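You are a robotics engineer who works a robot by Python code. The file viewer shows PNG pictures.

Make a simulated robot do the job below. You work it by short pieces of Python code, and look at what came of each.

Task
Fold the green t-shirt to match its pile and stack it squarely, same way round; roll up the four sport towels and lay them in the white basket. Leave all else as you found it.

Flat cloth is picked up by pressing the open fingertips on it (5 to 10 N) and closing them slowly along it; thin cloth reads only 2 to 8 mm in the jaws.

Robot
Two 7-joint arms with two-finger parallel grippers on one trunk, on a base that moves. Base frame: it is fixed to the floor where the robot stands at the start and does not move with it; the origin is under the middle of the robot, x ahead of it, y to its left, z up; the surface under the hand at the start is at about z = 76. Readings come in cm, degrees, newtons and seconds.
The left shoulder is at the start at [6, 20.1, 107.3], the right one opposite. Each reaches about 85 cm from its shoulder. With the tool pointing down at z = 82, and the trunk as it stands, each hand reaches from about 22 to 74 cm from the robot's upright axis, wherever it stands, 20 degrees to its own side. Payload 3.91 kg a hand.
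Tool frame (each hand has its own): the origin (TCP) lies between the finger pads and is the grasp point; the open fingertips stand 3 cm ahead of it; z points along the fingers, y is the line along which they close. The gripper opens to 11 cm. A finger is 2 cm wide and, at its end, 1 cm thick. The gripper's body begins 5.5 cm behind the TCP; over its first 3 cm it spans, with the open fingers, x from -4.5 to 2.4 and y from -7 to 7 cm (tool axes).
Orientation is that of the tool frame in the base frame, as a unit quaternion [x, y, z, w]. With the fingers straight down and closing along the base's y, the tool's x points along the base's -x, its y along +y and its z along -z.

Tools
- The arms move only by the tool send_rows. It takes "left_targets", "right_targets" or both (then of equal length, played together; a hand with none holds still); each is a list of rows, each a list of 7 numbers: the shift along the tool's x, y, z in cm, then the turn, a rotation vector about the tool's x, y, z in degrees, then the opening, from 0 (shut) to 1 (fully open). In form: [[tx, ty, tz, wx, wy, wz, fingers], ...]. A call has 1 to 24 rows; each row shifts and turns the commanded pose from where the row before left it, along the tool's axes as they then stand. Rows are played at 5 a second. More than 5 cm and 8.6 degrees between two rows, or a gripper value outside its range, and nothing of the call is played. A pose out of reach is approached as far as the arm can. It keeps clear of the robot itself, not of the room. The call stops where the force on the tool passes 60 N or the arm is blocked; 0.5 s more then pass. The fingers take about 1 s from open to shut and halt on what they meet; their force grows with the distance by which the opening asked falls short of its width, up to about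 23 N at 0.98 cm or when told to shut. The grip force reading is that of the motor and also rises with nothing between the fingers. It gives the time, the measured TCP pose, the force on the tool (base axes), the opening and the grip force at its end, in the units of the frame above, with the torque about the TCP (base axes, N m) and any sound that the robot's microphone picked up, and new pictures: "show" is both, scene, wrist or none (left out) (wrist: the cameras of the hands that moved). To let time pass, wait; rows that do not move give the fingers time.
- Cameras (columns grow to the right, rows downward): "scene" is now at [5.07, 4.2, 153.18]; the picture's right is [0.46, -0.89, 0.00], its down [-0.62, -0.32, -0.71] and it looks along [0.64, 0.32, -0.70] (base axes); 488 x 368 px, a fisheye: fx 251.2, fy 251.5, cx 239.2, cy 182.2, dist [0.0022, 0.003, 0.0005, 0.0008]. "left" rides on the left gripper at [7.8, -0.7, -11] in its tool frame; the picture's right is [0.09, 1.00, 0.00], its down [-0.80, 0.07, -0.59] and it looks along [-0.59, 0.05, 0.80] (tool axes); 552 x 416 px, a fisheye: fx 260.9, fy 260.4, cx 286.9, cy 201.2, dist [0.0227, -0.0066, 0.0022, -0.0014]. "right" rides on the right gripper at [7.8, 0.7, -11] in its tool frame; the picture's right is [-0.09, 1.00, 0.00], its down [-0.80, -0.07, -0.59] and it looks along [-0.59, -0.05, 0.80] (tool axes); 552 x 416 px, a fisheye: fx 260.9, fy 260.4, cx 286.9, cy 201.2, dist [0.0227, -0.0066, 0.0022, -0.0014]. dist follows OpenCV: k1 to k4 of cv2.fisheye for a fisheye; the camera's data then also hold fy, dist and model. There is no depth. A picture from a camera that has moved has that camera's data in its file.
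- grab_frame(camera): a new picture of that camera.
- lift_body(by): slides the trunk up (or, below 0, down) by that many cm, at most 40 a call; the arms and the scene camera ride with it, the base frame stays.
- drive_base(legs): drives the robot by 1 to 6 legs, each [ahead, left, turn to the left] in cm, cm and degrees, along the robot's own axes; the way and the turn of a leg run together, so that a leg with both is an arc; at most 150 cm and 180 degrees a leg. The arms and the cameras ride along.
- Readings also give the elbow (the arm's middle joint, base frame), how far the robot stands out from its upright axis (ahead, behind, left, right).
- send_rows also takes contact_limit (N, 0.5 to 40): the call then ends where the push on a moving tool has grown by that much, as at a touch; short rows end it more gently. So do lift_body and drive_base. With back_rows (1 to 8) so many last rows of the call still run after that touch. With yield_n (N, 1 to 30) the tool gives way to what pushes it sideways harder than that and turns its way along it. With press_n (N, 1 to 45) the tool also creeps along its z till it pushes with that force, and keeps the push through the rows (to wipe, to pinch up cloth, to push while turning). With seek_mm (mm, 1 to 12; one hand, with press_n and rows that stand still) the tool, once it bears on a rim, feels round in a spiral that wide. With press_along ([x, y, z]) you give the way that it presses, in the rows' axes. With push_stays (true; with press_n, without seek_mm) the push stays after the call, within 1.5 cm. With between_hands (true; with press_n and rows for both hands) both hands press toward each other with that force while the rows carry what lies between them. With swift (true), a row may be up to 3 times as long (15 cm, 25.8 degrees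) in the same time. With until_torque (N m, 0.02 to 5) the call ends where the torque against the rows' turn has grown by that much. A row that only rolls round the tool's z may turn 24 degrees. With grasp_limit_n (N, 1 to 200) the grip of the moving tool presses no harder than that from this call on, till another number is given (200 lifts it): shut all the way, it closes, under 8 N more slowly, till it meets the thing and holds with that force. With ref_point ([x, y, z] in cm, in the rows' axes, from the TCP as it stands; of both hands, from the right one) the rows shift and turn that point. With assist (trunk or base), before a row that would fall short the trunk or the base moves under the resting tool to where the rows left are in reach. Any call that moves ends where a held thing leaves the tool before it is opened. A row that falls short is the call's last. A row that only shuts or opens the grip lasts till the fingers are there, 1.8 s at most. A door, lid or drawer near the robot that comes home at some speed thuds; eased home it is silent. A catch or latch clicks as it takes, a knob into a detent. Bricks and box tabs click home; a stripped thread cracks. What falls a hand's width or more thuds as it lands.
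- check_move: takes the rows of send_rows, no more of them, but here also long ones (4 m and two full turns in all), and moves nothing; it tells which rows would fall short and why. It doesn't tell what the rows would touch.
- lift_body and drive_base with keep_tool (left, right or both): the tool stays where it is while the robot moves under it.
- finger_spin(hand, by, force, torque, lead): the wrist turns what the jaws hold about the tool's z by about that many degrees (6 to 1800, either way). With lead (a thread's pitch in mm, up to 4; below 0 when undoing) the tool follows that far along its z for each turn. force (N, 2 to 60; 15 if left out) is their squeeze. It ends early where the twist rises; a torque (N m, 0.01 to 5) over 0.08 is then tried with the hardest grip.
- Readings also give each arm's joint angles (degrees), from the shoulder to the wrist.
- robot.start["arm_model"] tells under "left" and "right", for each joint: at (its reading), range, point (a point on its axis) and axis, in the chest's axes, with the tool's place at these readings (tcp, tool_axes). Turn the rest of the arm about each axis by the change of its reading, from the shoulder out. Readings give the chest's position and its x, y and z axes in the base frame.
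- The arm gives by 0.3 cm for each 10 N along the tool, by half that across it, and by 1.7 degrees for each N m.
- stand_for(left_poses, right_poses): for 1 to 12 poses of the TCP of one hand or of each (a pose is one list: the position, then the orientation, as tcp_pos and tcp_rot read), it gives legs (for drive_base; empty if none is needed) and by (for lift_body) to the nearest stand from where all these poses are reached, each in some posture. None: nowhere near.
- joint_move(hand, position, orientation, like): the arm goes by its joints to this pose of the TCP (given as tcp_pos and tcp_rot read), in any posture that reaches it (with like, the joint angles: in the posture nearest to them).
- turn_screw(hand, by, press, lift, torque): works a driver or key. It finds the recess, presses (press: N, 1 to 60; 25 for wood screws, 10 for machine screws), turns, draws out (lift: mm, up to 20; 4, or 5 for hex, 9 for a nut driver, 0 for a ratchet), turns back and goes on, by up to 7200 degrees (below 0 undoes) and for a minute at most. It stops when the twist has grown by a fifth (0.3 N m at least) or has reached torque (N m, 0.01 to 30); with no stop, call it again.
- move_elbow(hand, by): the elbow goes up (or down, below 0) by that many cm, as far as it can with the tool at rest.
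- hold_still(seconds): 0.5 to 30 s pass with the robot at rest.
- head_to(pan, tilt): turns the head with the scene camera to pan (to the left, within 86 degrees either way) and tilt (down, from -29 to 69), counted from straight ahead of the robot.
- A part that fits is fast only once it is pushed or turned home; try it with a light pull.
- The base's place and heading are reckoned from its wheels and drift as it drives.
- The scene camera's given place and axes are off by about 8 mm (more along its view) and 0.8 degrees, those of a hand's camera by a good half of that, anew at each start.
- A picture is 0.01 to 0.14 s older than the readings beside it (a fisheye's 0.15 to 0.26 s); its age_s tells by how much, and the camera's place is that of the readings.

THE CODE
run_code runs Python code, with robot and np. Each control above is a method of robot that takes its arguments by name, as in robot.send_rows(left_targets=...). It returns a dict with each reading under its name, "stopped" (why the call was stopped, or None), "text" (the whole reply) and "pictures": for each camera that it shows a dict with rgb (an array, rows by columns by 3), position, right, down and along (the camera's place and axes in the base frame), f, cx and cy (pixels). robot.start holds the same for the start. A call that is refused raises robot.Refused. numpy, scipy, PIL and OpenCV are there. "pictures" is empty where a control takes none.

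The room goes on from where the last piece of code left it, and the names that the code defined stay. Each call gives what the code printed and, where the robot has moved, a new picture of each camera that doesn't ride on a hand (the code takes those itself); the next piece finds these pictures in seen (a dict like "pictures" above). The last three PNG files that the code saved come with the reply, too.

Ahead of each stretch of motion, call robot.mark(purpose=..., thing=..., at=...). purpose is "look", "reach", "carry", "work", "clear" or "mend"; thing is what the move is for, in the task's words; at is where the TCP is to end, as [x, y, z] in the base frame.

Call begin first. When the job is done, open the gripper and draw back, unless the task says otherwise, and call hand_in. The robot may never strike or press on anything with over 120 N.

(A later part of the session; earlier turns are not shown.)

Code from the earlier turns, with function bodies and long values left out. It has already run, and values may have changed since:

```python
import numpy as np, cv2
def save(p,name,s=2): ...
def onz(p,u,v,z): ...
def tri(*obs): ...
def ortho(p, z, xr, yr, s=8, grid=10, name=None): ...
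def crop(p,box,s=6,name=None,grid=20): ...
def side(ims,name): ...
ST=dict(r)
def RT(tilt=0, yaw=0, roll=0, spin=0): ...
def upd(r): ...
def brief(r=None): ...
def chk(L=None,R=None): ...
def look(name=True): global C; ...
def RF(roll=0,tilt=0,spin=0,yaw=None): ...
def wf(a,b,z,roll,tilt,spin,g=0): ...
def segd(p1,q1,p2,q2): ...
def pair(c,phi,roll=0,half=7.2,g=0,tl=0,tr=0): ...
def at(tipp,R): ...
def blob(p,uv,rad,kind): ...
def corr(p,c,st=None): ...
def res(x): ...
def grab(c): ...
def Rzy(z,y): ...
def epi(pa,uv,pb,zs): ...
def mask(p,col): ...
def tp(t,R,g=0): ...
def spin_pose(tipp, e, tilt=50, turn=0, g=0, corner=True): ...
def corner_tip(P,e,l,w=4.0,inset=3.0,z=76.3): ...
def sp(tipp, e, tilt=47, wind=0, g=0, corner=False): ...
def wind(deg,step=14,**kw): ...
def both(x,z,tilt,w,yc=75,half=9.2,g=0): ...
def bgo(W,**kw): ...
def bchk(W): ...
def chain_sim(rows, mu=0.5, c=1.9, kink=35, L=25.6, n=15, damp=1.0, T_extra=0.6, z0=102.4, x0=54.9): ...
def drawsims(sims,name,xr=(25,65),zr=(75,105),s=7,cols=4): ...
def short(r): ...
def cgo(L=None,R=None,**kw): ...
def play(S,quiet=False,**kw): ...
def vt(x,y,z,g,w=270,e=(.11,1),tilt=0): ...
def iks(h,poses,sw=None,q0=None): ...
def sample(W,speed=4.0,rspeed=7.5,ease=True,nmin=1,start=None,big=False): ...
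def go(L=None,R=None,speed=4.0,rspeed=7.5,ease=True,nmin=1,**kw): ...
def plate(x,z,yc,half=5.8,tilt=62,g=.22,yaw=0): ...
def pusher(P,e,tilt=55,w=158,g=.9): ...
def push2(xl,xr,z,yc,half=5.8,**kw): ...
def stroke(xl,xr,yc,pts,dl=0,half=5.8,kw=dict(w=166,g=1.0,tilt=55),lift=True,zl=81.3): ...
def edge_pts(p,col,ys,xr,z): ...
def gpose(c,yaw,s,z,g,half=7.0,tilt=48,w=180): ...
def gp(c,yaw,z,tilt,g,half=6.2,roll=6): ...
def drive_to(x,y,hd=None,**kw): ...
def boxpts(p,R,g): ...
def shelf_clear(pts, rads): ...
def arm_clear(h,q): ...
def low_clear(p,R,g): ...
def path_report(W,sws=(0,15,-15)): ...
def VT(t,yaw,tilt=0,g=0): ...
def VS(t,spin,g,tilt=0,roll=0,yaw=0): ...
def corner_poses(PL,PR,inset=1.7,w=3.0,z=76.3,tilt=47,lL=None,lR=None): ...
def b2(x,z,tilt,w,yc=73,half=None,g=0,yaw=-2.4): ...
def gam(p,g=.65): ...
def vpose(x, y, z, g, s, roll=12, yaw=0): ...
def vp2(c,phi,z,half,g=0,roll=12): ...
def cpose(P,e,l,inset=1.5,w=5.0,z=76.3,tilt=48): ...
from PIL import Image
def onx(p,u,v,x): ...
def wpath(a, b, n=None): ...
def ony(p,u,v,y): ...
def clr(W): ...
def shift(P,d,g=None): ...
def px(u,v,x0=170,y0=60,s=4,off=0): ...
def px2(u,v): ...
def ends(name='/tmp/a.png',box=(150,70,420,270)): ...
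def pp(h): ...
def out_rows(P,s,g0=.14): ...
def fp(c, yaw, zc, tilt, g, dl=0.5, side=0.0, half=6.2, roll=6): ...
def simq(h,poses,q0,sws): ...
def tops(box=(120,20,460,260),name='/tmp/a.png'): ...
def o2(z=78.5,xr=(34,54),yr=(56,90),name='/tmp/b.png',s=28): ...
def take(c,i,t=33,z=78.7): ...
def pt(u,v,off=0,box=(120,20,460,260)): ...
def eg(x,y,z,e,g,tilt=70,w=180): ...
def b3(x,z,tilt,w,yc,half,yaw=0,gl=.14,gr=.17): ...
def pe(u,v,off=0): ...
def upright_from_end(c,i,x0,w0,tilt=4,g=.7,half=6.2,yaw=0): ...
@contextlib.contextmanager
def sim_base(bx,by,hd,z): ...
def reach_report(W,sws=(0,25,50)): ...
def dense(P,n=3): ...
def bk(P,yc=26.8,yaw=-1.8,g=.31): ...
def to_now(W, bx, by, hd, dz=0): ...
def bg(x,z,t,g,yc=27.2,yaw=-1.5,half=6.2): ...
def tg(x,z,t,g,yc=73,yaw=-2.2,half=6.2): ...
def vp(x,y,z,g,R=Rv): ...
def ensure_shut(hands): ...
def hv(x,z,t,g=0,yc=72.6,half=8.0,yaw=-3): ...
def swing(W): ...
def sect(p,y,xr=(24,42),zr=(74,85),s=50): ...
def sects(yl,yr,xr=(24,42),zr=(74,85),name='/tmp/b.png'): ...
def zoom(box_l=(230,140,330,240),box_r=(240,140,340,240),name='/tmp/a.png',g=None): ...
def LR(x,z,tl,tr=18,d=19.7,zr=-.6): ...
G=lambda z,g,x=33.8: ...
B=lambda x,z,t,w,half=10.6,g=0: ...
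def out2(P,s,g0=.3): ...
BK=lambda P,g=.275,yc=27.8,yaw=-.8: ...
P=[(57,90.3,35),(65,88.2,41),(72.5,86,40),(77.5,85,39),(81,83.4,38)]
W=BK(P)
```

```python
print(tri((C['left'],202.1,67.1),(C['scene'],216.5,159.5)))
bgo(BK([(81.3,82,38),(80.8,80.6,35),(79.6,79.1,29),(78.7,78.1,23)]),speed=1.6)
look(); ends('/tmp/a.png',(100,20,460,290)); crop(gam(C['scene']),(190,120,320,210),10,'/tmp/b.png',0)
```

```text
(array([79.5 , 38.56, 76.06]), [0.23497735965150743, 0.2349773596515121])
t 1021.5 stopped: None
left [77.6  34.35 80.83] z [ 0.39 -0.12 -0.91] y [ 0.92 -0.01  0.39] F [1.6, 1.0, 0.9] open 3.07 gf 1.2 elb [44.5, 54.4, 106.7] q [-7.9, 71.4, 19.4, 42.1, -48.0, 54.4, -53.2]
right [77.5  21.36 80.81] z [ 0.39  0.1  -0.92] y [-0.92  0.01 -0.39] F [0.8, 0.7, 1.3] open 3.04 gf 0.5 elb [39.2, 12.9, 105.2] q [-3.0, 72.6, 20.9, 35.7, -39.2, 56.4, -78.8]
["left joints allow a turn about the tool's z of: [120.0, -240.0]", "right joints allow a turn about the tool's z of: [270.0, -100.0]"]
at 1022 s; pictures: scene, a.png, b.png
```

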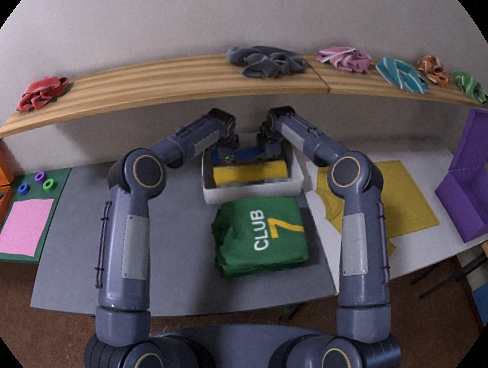

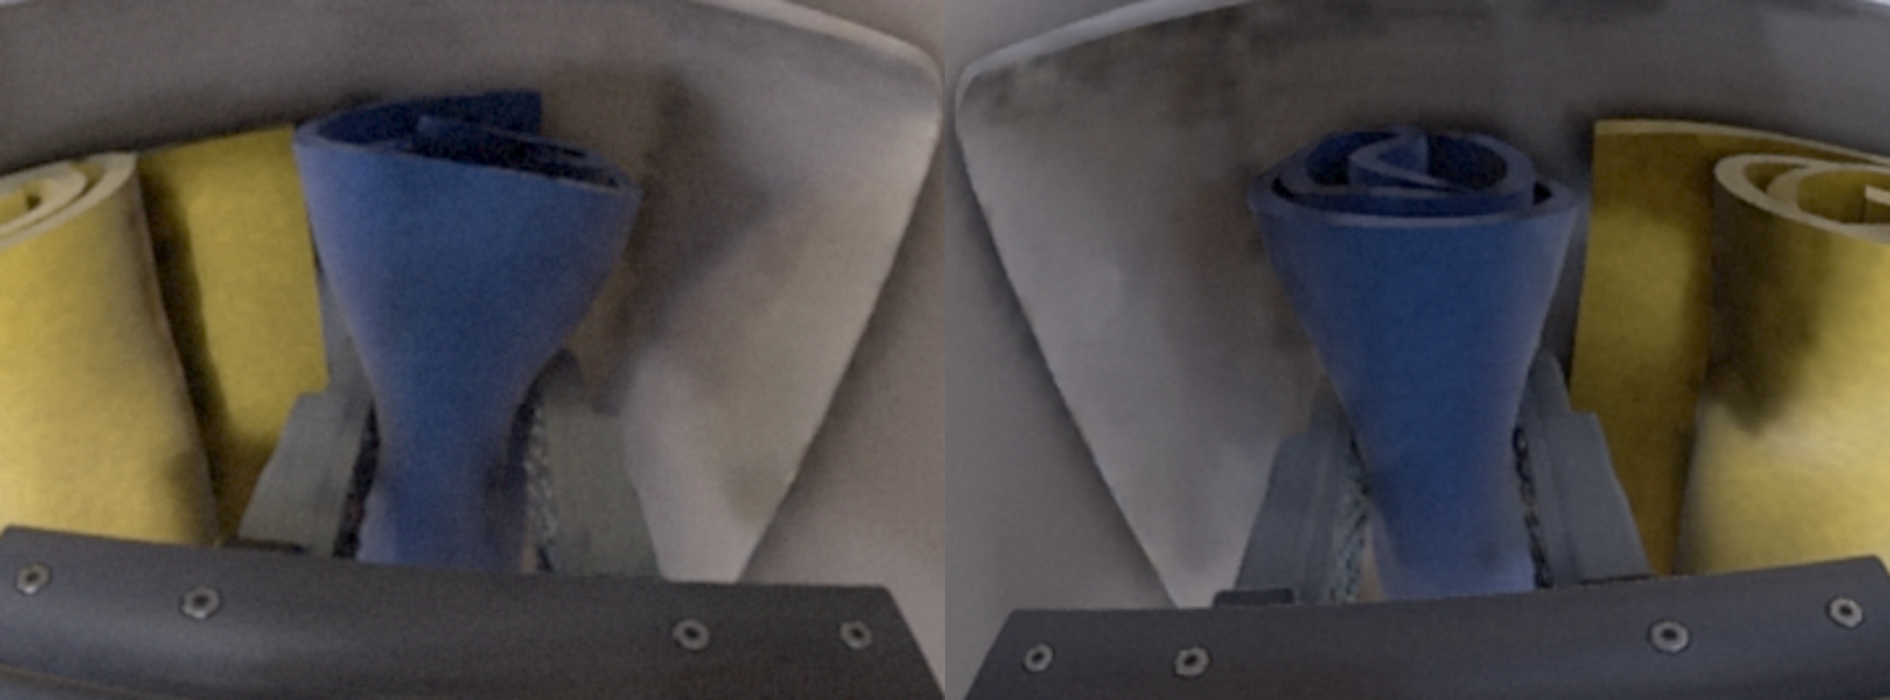

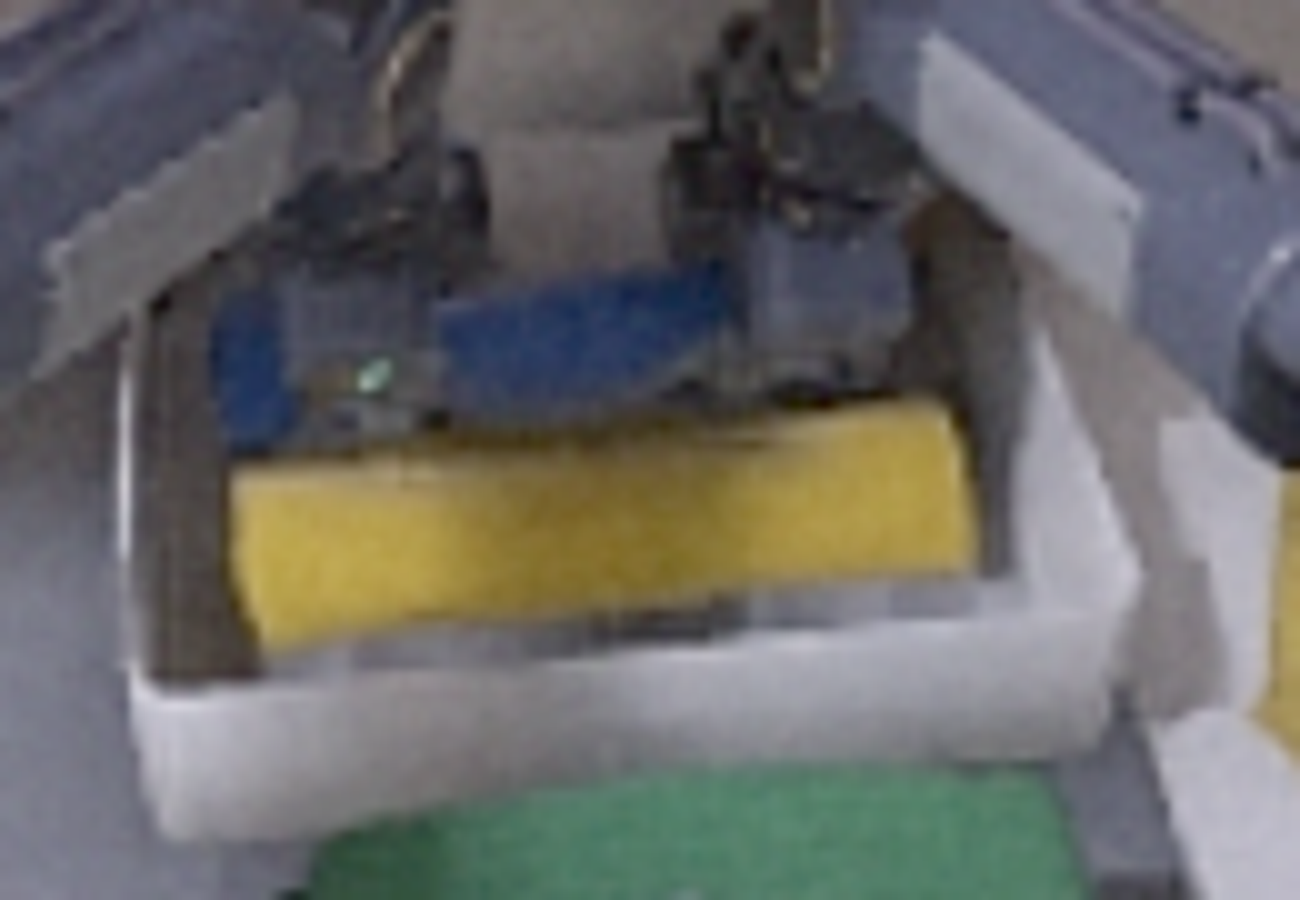

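```python
robot.mark(purpose='clear',thing='blue sport towel',at=[57,27,94])
BG=lambda x,z,t,g: bg(x,z,t,g,27.8,-.8)
bgo([BG(79.1,78.15,21,.36),BG(79.2,78.3,21,.46),BG(79.1,78.5,21,.56),BG(79.0,78.7,21,.58)],nmin=5,ease=False)
W=[BG(78.2,80.8,24,.6),BG(76.8,83.2,31,.6),BG(72.5,86,40,.58),BG(65,88.2,42,.5)]
reach_report(W,(0,25)); bgo(W,speed=3)
look(); ends('/tmp/a.png',(100,20,460,290)); crop(gam(C['scene']),(190,120,320,210),10,'/tmp/b.png',0)
side([ortho(gam(C['left']),78.5,(54,90),(6,48),22,2),ortho(gam(C['right']),78.5,(54,90),(6,48),22,2)],'/tmp/c.png')
```

```text
t 1023.7 stopped: None
left [78.04 34.34 81.46] z [ 0.36 -0.11 -0.93] y [ 0.93 -0.01  0.36] F [1.0, 0.9, -0.2] open 6.34 gf 0.0 elb [44.7, 53.5, 105.8] q [-8.6, 73.6, 20.4, 35.7, -46.4, 59.8, -56.3]
right [77.75 21.18 81.48] z [ 0.36  0.1  -0.93] y [-0.93  0.02 -0.36] F [0.9, 0.7, 1.1] open 6.4 gf 0.1 elb [39.6, 13.7, 104.5] q [-3.9, 74.2, 21.2, 30.5, -38.5, 61.0, -80.4]
["left joints allow a turn about the tool's z of: [120.0, -240.0]", "right joints allow a turn about the tool's z of: [260.0, -90.0]"]
   left [(0, np.float64(1.0), np.float64(0.0), 44), (25, np.float64(1.0), np.float64(0.0), 44)]
   right [(0, np.float64(1.3), np.float64(0.0), 39), (25, np.float64(1.5), np.float64(0.0), 39)]
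t 1025.7 stopped: None
left [63.11 34.26 90.46] z [ 0.66 -0.11 -0.74] y [ 0.75 -0.01  0.66] F [1.6, 1.2, 0.1] open 5.66 gf 0.0 elb [32.4, 56.6, 122.8] q [-25.5, 39.8, 2.2, 94.9, -74.5, 33.6, -5.2]
right [62.82 21.37 90.38] z [ 0.67  0.09 -0.74] y [-0.74  0.01 -0.67] F [0.8, 1.1, 1.4] open 5.5 gf 0.1 elb [24.6, 10.5, 123.0] q [-11.2, 33.1, 1.9, 98.0, -55.5, 16.7, -44.7]
["left joints allow a turn about the tool's z of: [170.0, -280.0]", "right joints allow a turn about the tool's z of: [320.0, -140.0]"]
at 1026 s; pictures: scene, a.png, b.png, c.png
```

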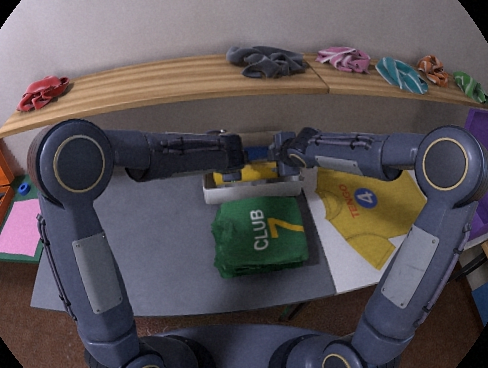

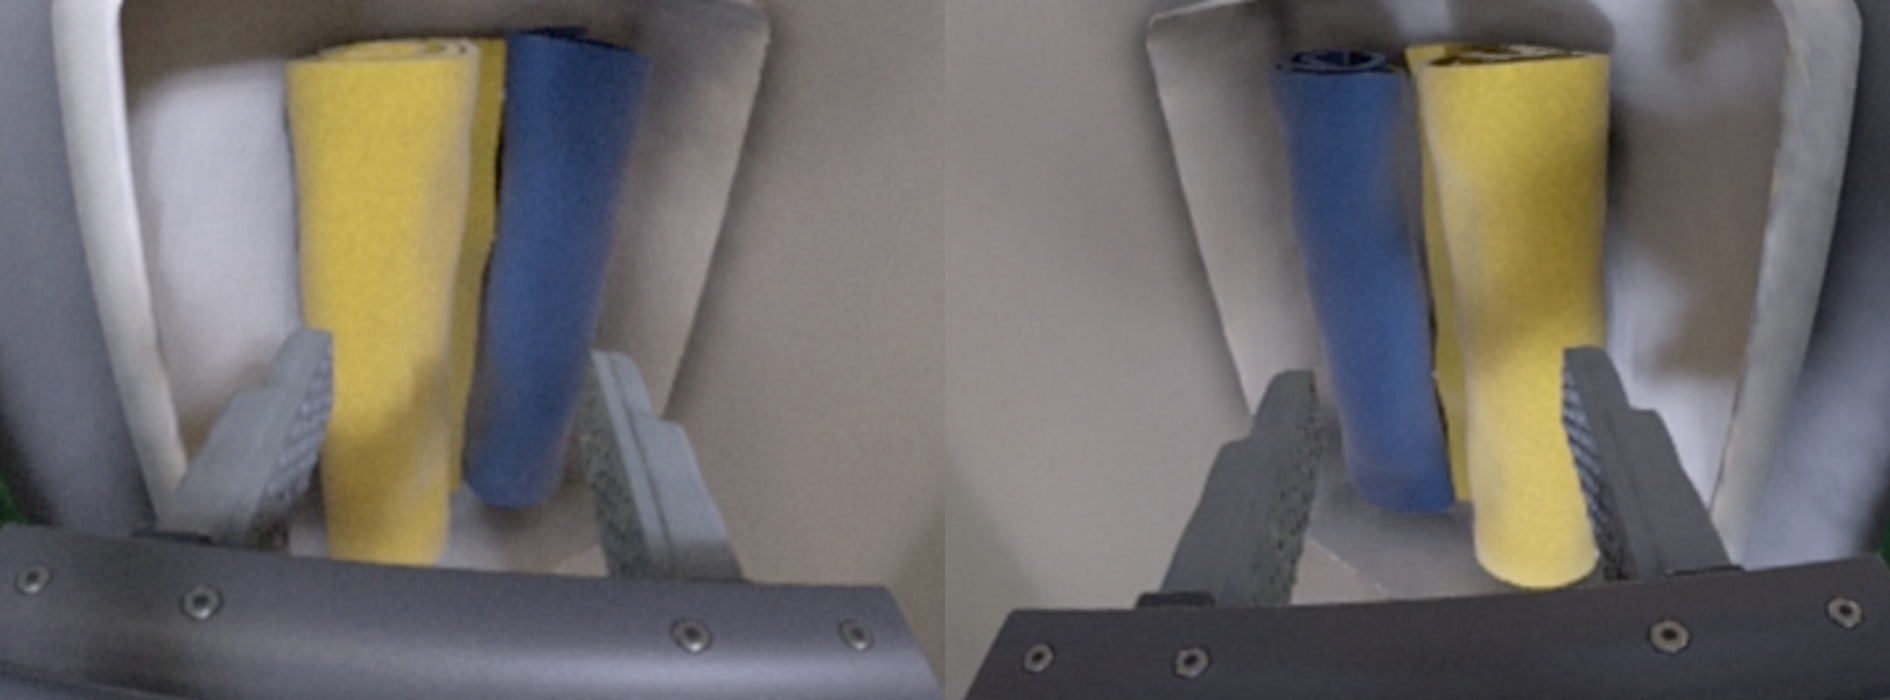

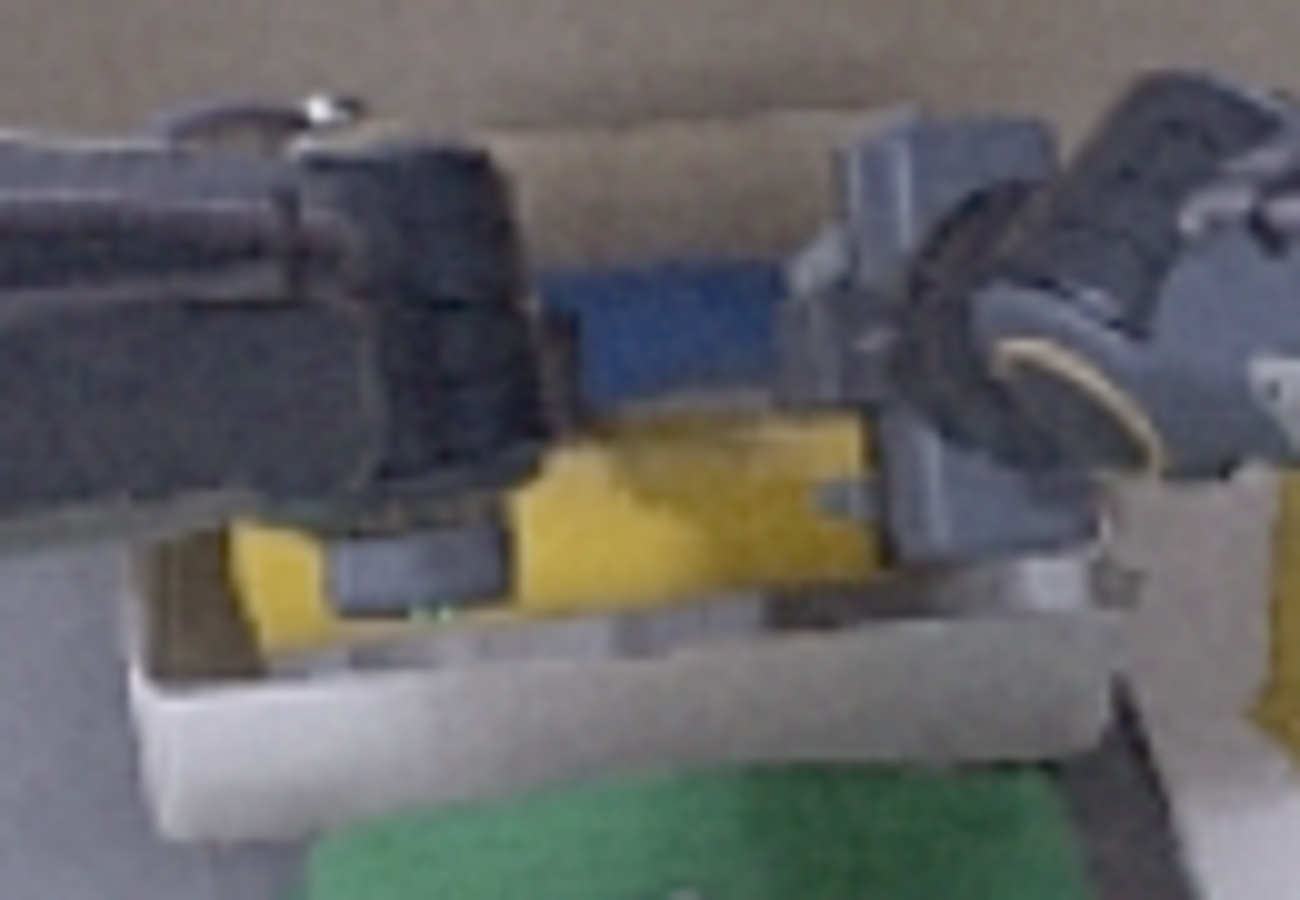

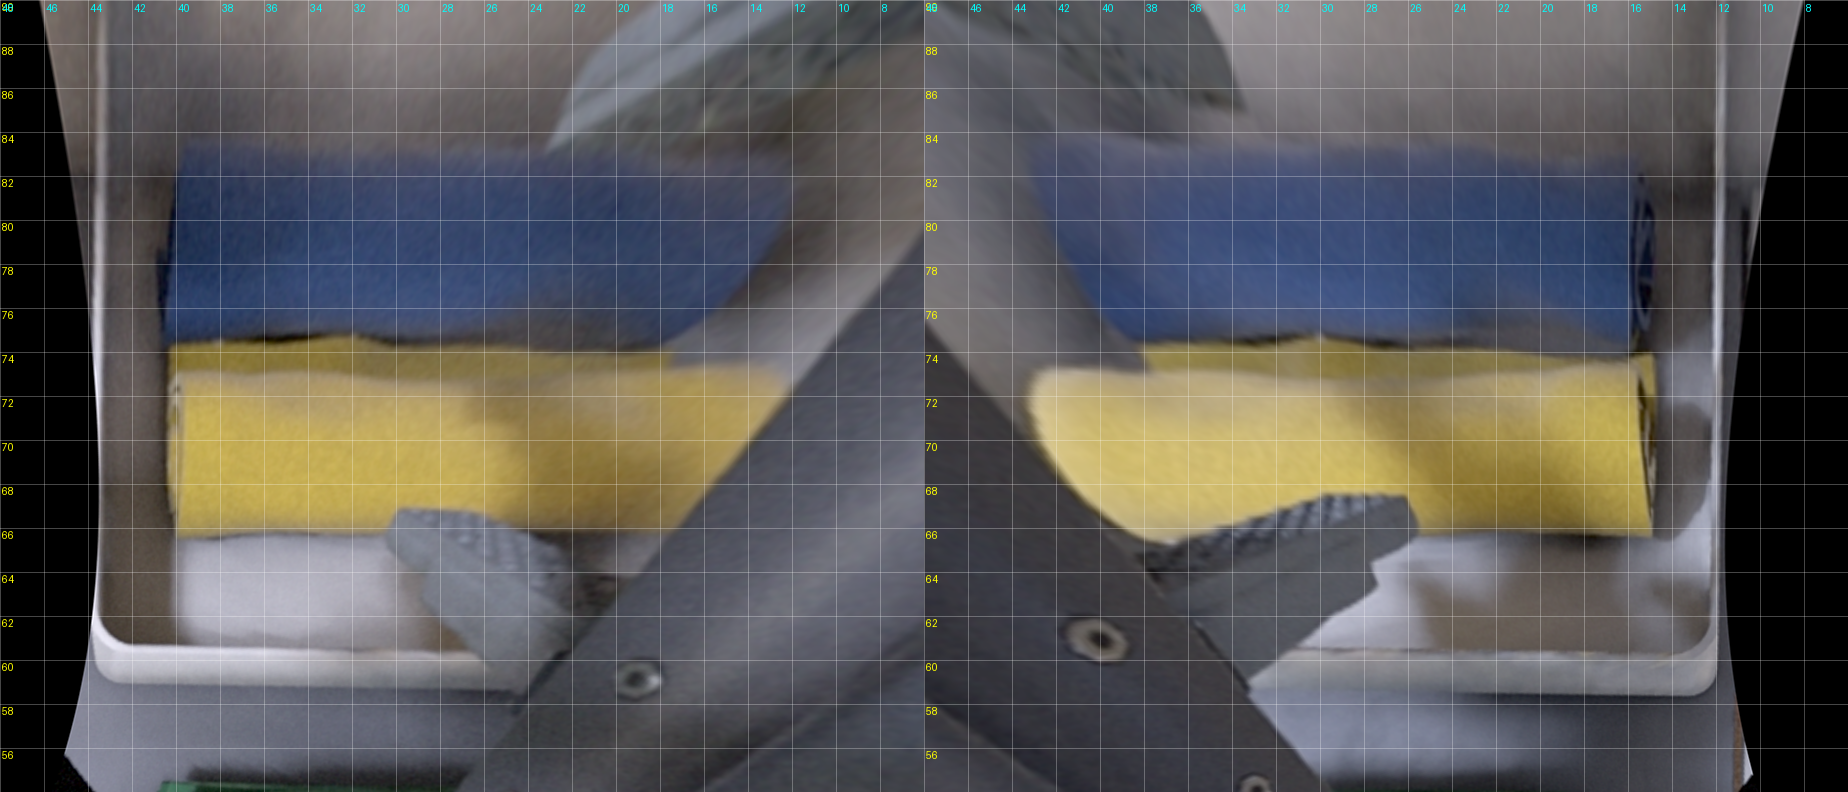

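```python
print(ST['trunk travel left (down, up)'])
Rr=RT(28,-8,0,0)
Wl=[BG(58,92,44,.45)[0],bg(49,99.5,30,.4,33)[0],tp((44,52,104),RT(24,-8,-6,-45),.4)]
Wr=[BG(58,92,44,.45)[1],bg(49,99.5,30,.4,25)[1],tp((47,18,104),RT(28,-8,3,45),.4)]
cgo(Wl,Wr)
r=upd(robot.lift_body(by=26)); brief(r)
look(); save(gam(C['scene']),'/tmp/s.png',3); side([Image.fromarray(gam(C['left'])['rgb']).resize((966,728),Image.BICUBIC),Image.fromarray(gam(C['right'])['rgb']).resize((966,728),Image.BICUBIC)],'/tmp/a.png')
```

```text
[-39.6, 19.4]
t 1028.7 stopped: None
left [ 43.2   51.82 107.05] z [ 0.39 -0.16 -0.91] y [0.77 0.6  0.22] F [0.9, 1.0, 0.0] open 4.48 gf 0.1 elb [9.6, 73.1, 125.8] q [-20.5, -9.8, 5.5, 108.9, -23.0, 65.5, -17.9]
right [ 46.2  18.6 107. ] z [ 0.48 -0.01 -0.88] y [-0.54  0.79 -0.3 ] F [0.6, 1.0, 1.3] open 4.48 gf 0.0 elb [7.21, 7.8, 127.0] q [-11.0, 2.1, 15.0, 100.7, -30.6, 60.4, -13.5]
["left joints allow a turn about the tool's z of: [160.0, -240.0]", "right joints allow a turn about the tool's z of: [180.0, -160.0]"]
t 1031.6 stopped: None
left [ 43.25  51.77 126.37] z [ 0.39 -0.16 -0.91] y [0.77 0.6  0.22] F [0.7, 1.2, 0.4] open 4.48 gf 0.0 elb [9.6, 73.0, 145.2] q [-19.9, -9.7, 6.1, 109.0, -23.0, 65.4, -17.9]
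right [ 46.28  18.57 126.29] z [ 0.48 -0.01 -0.88] y [-0.54  0.79 -0.3 ] F [0.4, 1.1, 1.6] open 4.48 gf 0.1 elb [7.3, 7.8, 146.3] q [-8.1, 2.2, 17.9, 100.8, -30.8, 60.3, -13.6]
['right hand out of reach, approached as far as the arm can: row 1']
at 1032 s; pictures: scene, s.png, a.png
```

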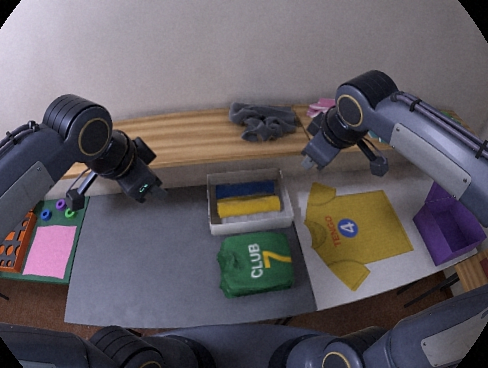

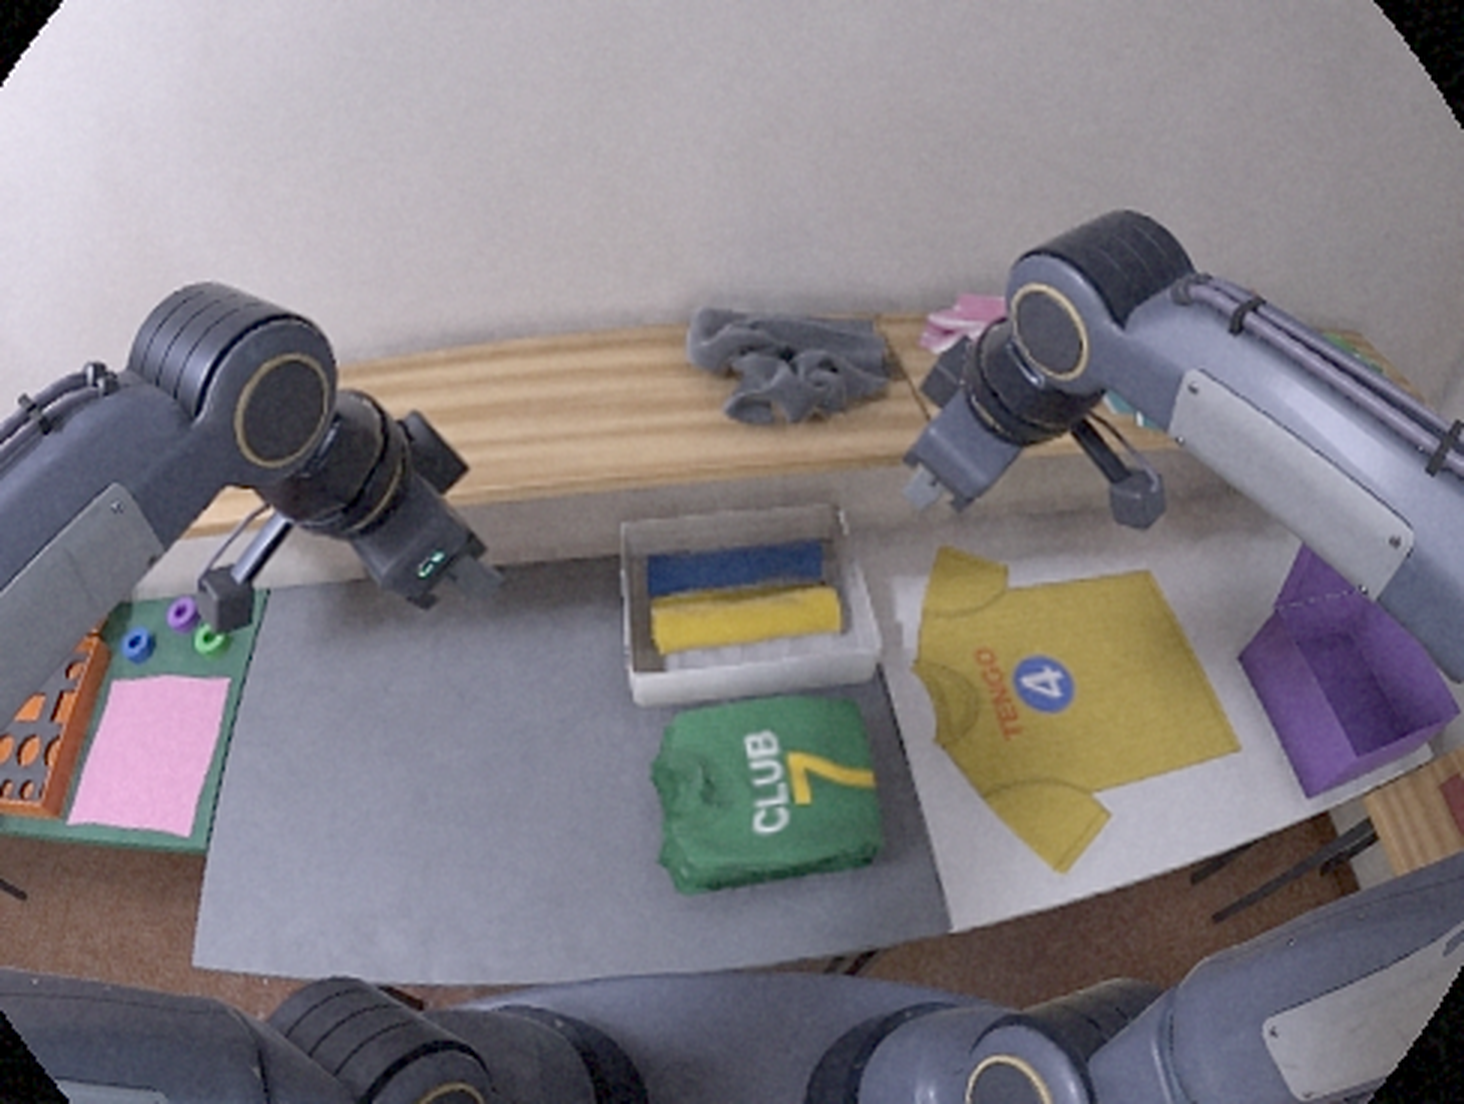

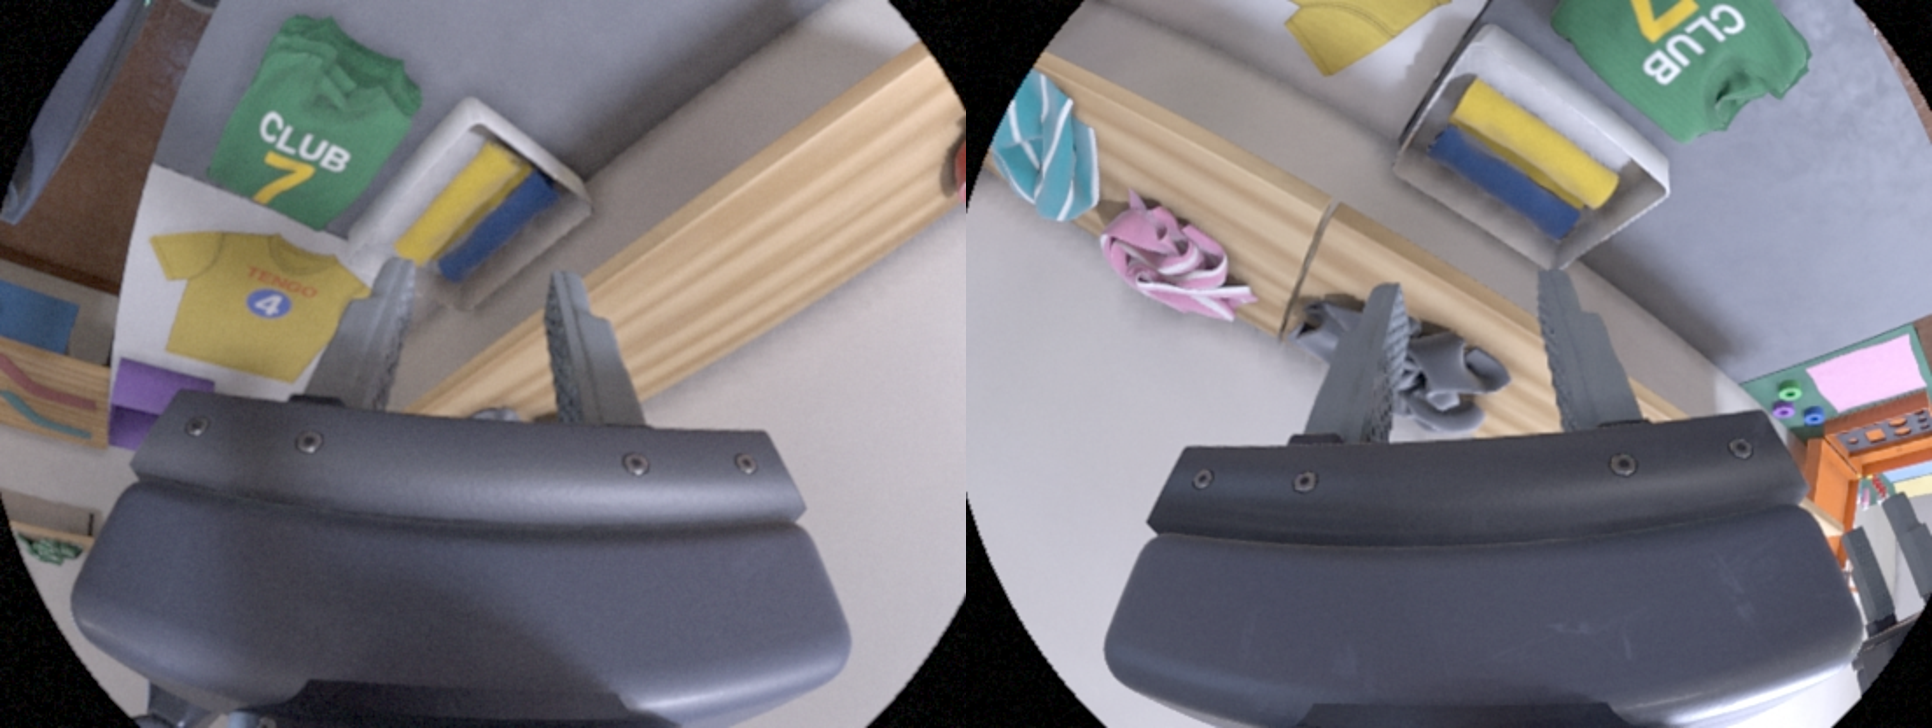

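```python
robot.mark(purpose='reach',thing='grey sport towel',at=[69,21,130])
cgo(R=[tp((58,20,127.5),RT(34,-6,0,20),.5),tp((71,21,127),RT(36,-4,0,0),.6)])
look(); crop(gam(C['right']),(140,20,420,220),7,'/tmp/a.png',20); crop(gam(C['scene']),(210,85,320,160),14,'/tmp/b.png',10)
```

```text
t 1033.7 stopped: None
left [ 43.23  51.82 126.44] z [ 0.39 -0.16 -0.91] y [0.77 0.6  0.23] F [0.8, 1.3, 0.2] open 4.48 gf 0.0 elb [9.5, 73.0, 145.2] q [-20.0, -9.9, 6.1, 109.0, -23.0, 65.6, -17.9]
right [ 69.94  21.18 129.95] z [ 0.59 -0.04 -0.81] y [0.07 1.   0.  ] F [1.0, 1.3, 1.1] open 6.5 gf 0.0 elb [28.2, 13.6, 140.7] q [-16.7, 41.0, 12.6, 47.1, -39.1, 67.1, 21.3]
["right joints allow a turn about the tool's z of: [160.0, -200.0]"]
at 1034 s; pictures: scene, a.png, b.png
```

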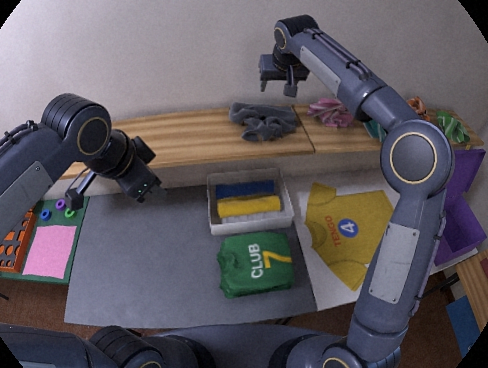

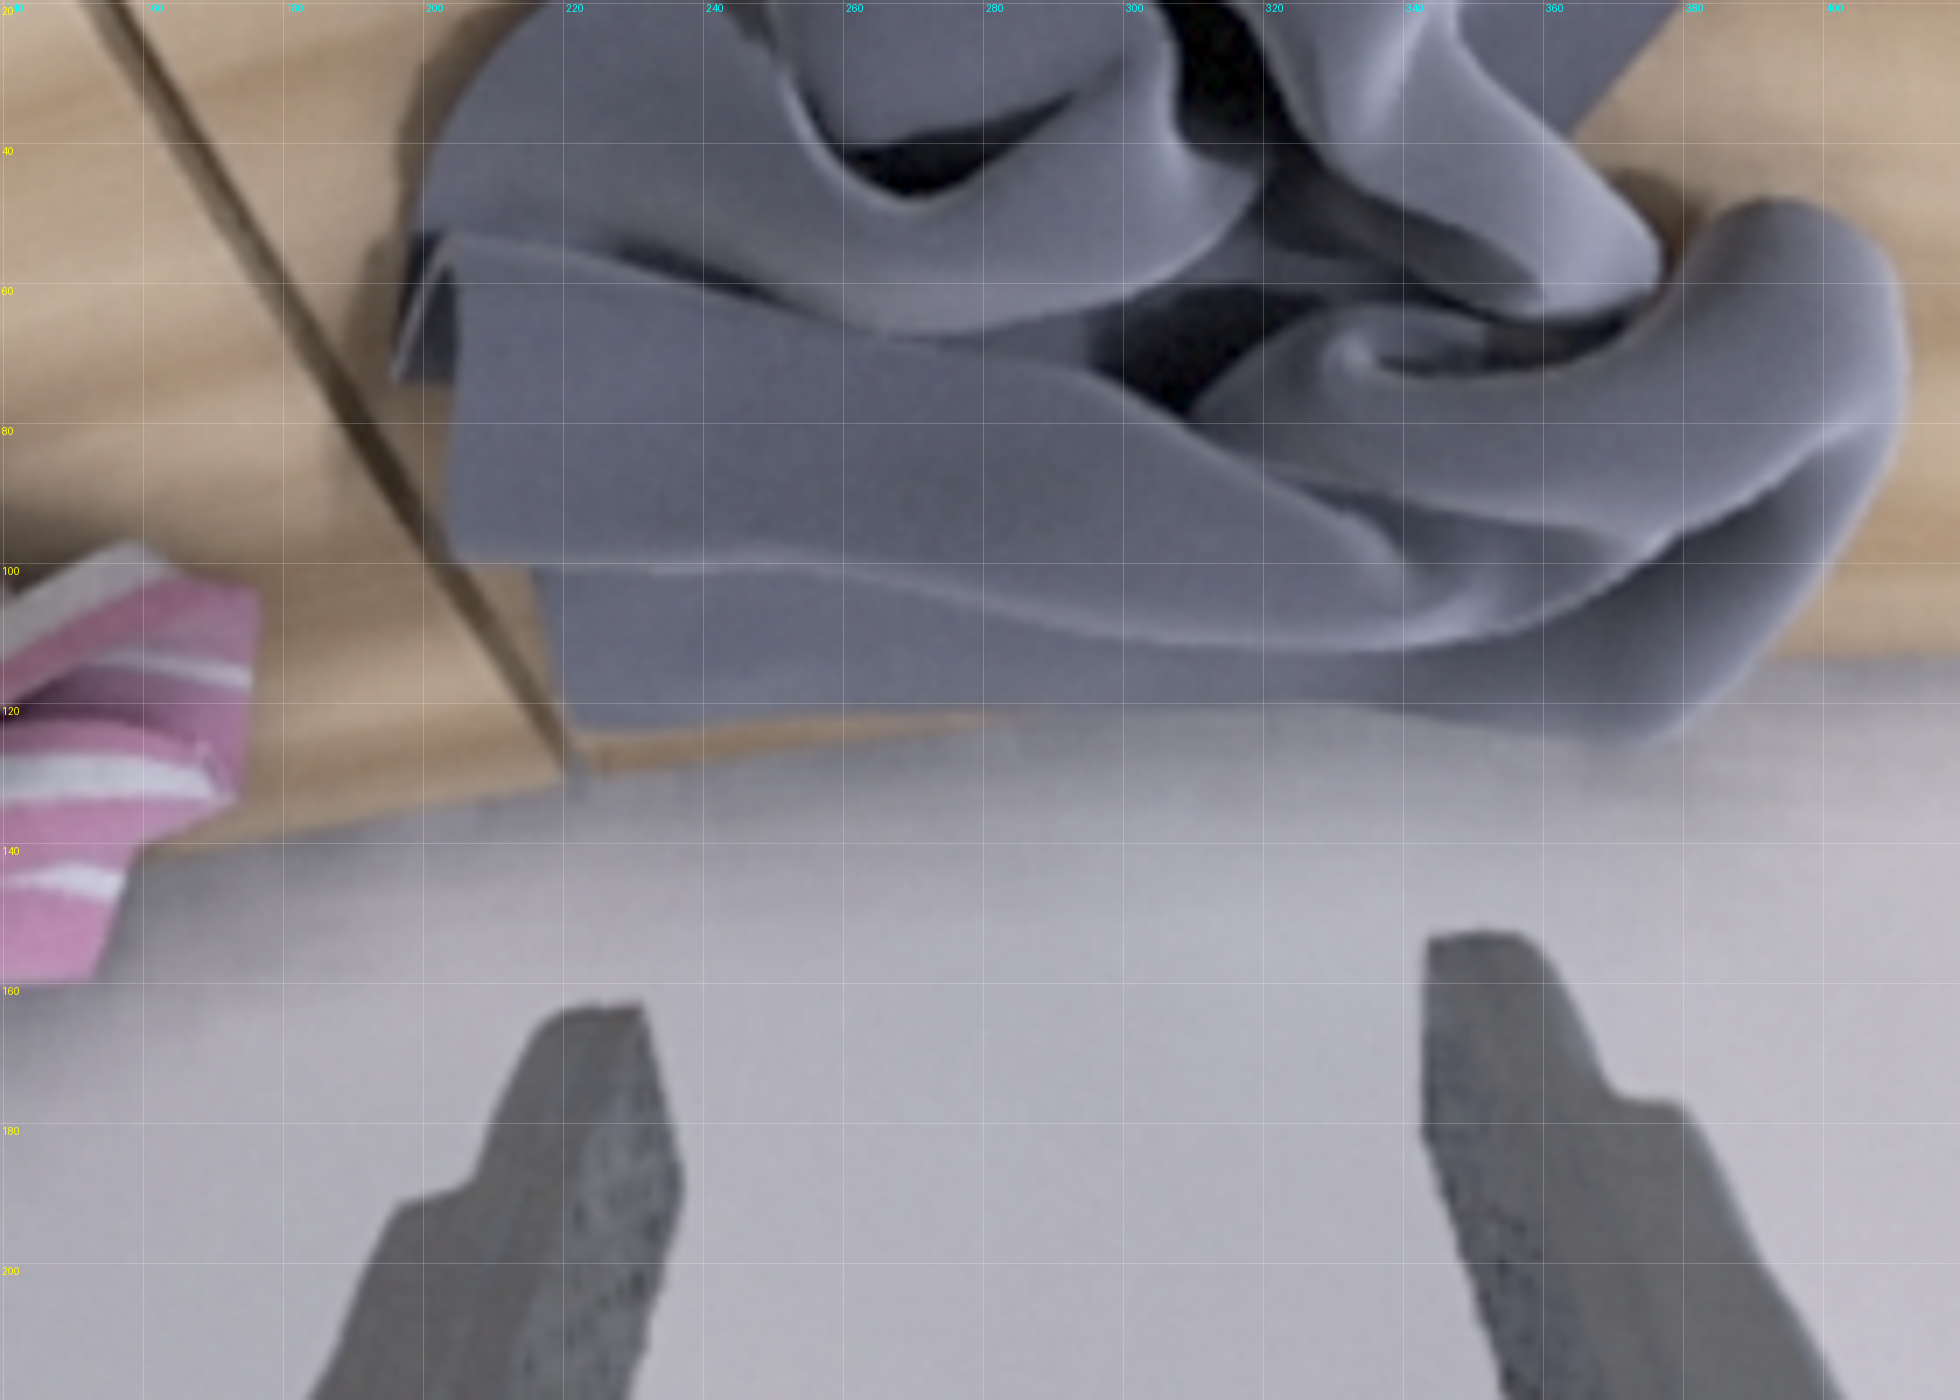

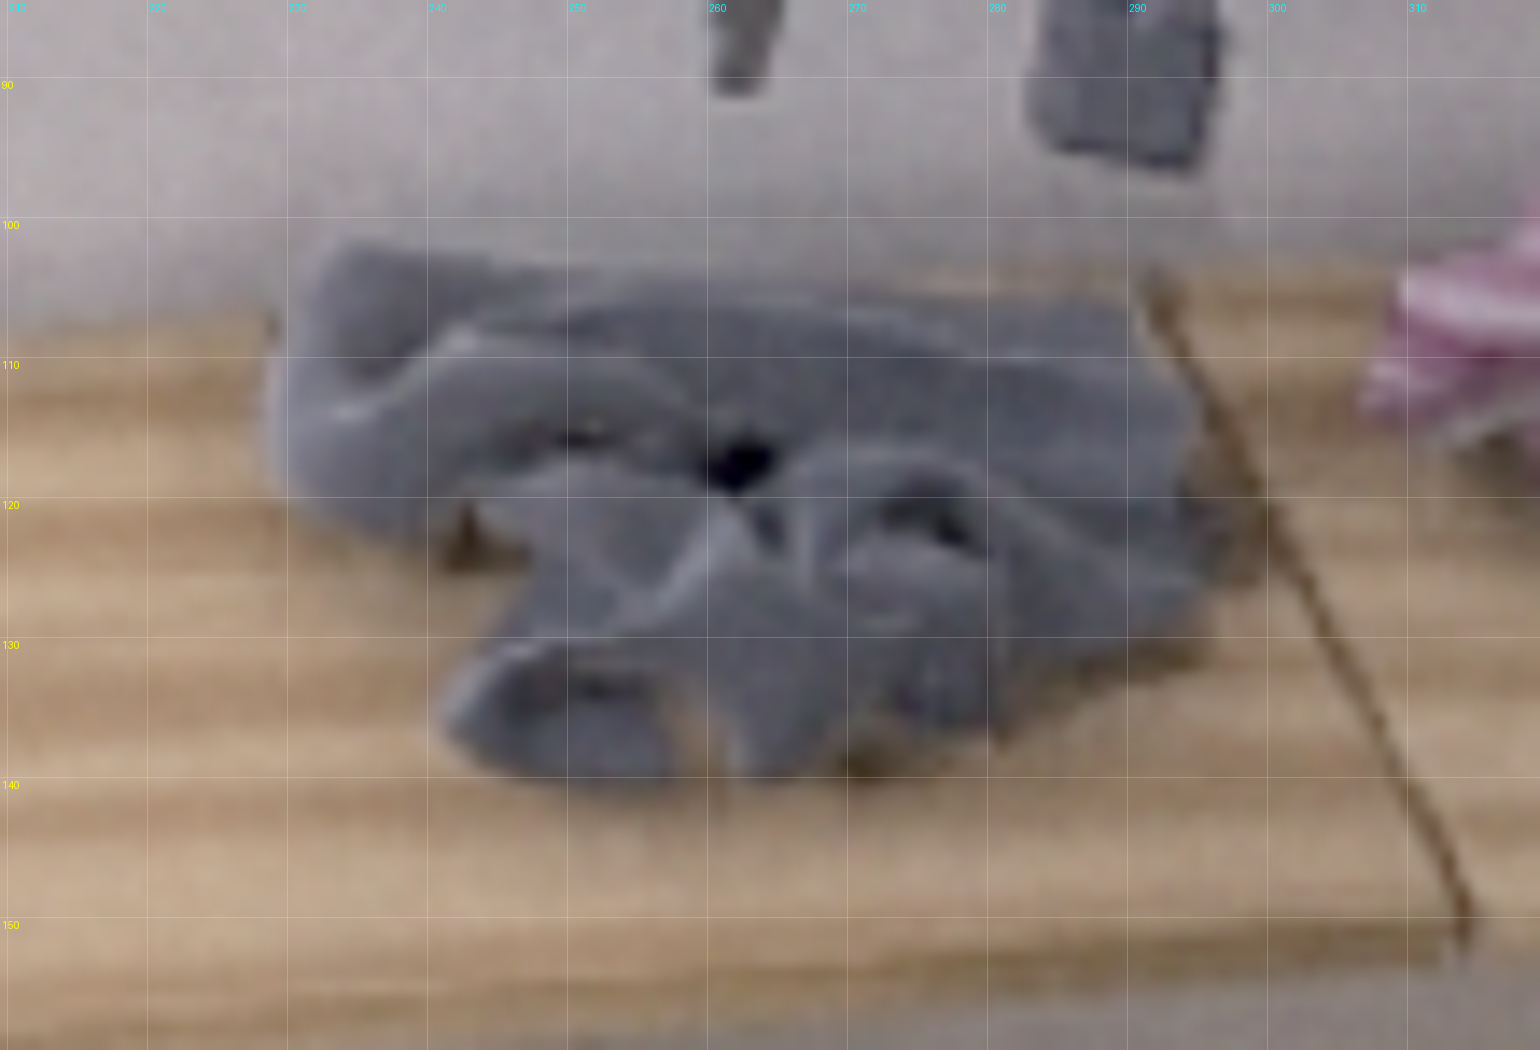

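```python
side([ortho(gam(C['right']),114.6,(60,90),(4,38),28,2),ortho(gam(C['scene']),114.6,(60,90),(4,38),28,2)],'/tmp/a.png')
print(onz(C['right'],221,124,114.5),onz(C['right'],196,74,114.5),onz(C['scene'],257.5,141,114.5),onz(C['scene'],262.5,140.5,114.5))
print(tri((C['right'],221,124),(C['scene'],290,106)),tri((C['right'],205,99),(C['scene'],294.5,113)))
```

```text
[ 82.7   11.48 114.5 ] [ 73.46  12.23 114.5 ] [ 65.16  26.66 114.5 ] [ 65.19  25.21 114.5 ]
(array([ 81.52,  12.06, 115.38]), [0.06550045655822981, 0.06550045655822158]) (array([ 75.36,  12.66, 116.48]), [0.007157192181425418, 0.007157192181422415])
at 1034 s; pictures: a.png
```

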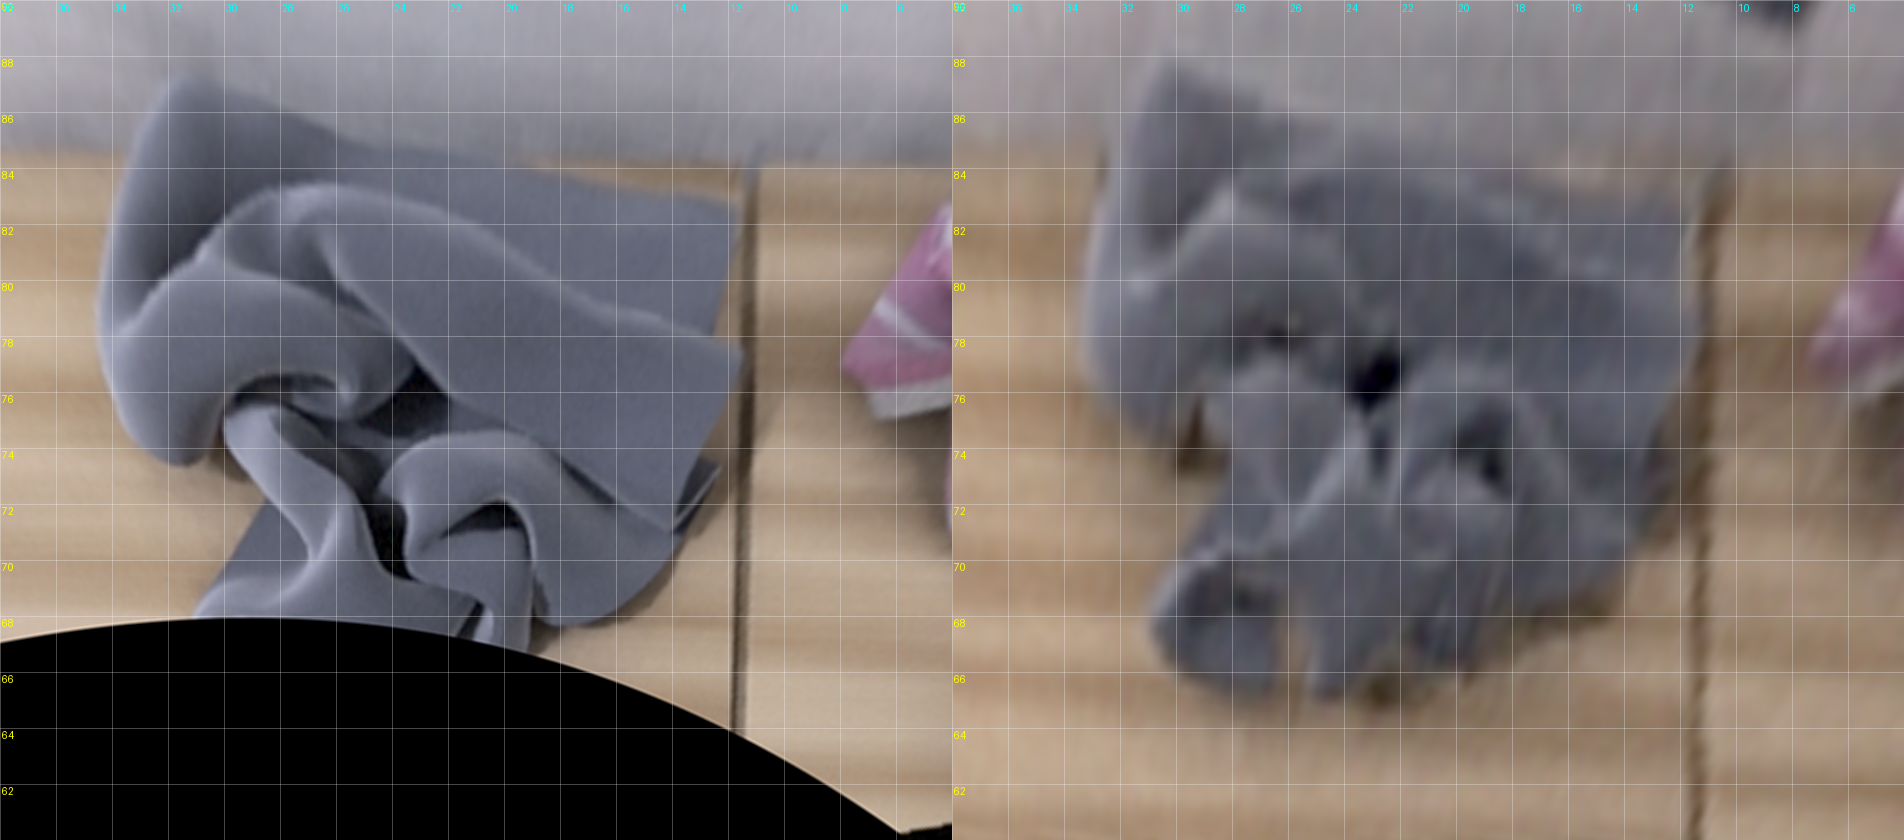

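```python
Rg=RT(39,-7,0,0)
robot.mark(purpose='reach',thing='grey sport towel',at=[79,14.5,118])
tg_=np.array([81.3,14.4,114.6])
print(chk(R=[tp(tg_+(-1,0,4),Rg,.38),tp(tg_,Rg,.38)]))
cgo(R=[tp(tg_+(-2.5,1,7),Rg,.42),tp(tg_+(-.5,0,2.5),Rg,.38)],speed=3)
look(); side([ortho(gam(C['right']),114.6,(68,88),(4,24),40,2),crop(gam(C['right']),(190,60,390,260),4,None,20)],'/tmp/a.png')
```

```text
every row is in reach
{'stopped': None, 'text': 'every row is in reach', 'every row is in reach': '', 'pictures': {}}
t 1035.4 stopped: None
left [ 43.26  51.82 126.44] z [ 0.39 -0.16 -0.91] y [0.77 0.6  0.23] F [0.6, 1.0, 0.1] open 4.48 gf 0.0 elb [9.5, 73.0, 145.2] q [-20.0, -9.9, 6.2, 109.0, -23.0, 65.6, -17.9]
right [ 79.66  14.44 119.98] z [ 0.62 -0.08 -0.78] y [ 0.12  0.99 -0.  ] F [0.7, 1.8, 1.5] open 4.19 gf 0.2 elb [35.8, 13.5, 132.3] q [-8.7, 59.3, 11.3, 28.9, -37.8, 58.9, 13.3]
["right joints allow a turn about the tool's z of: [160.0, -190.0]"]
at 1035 s; pictures: scene, a.png
```

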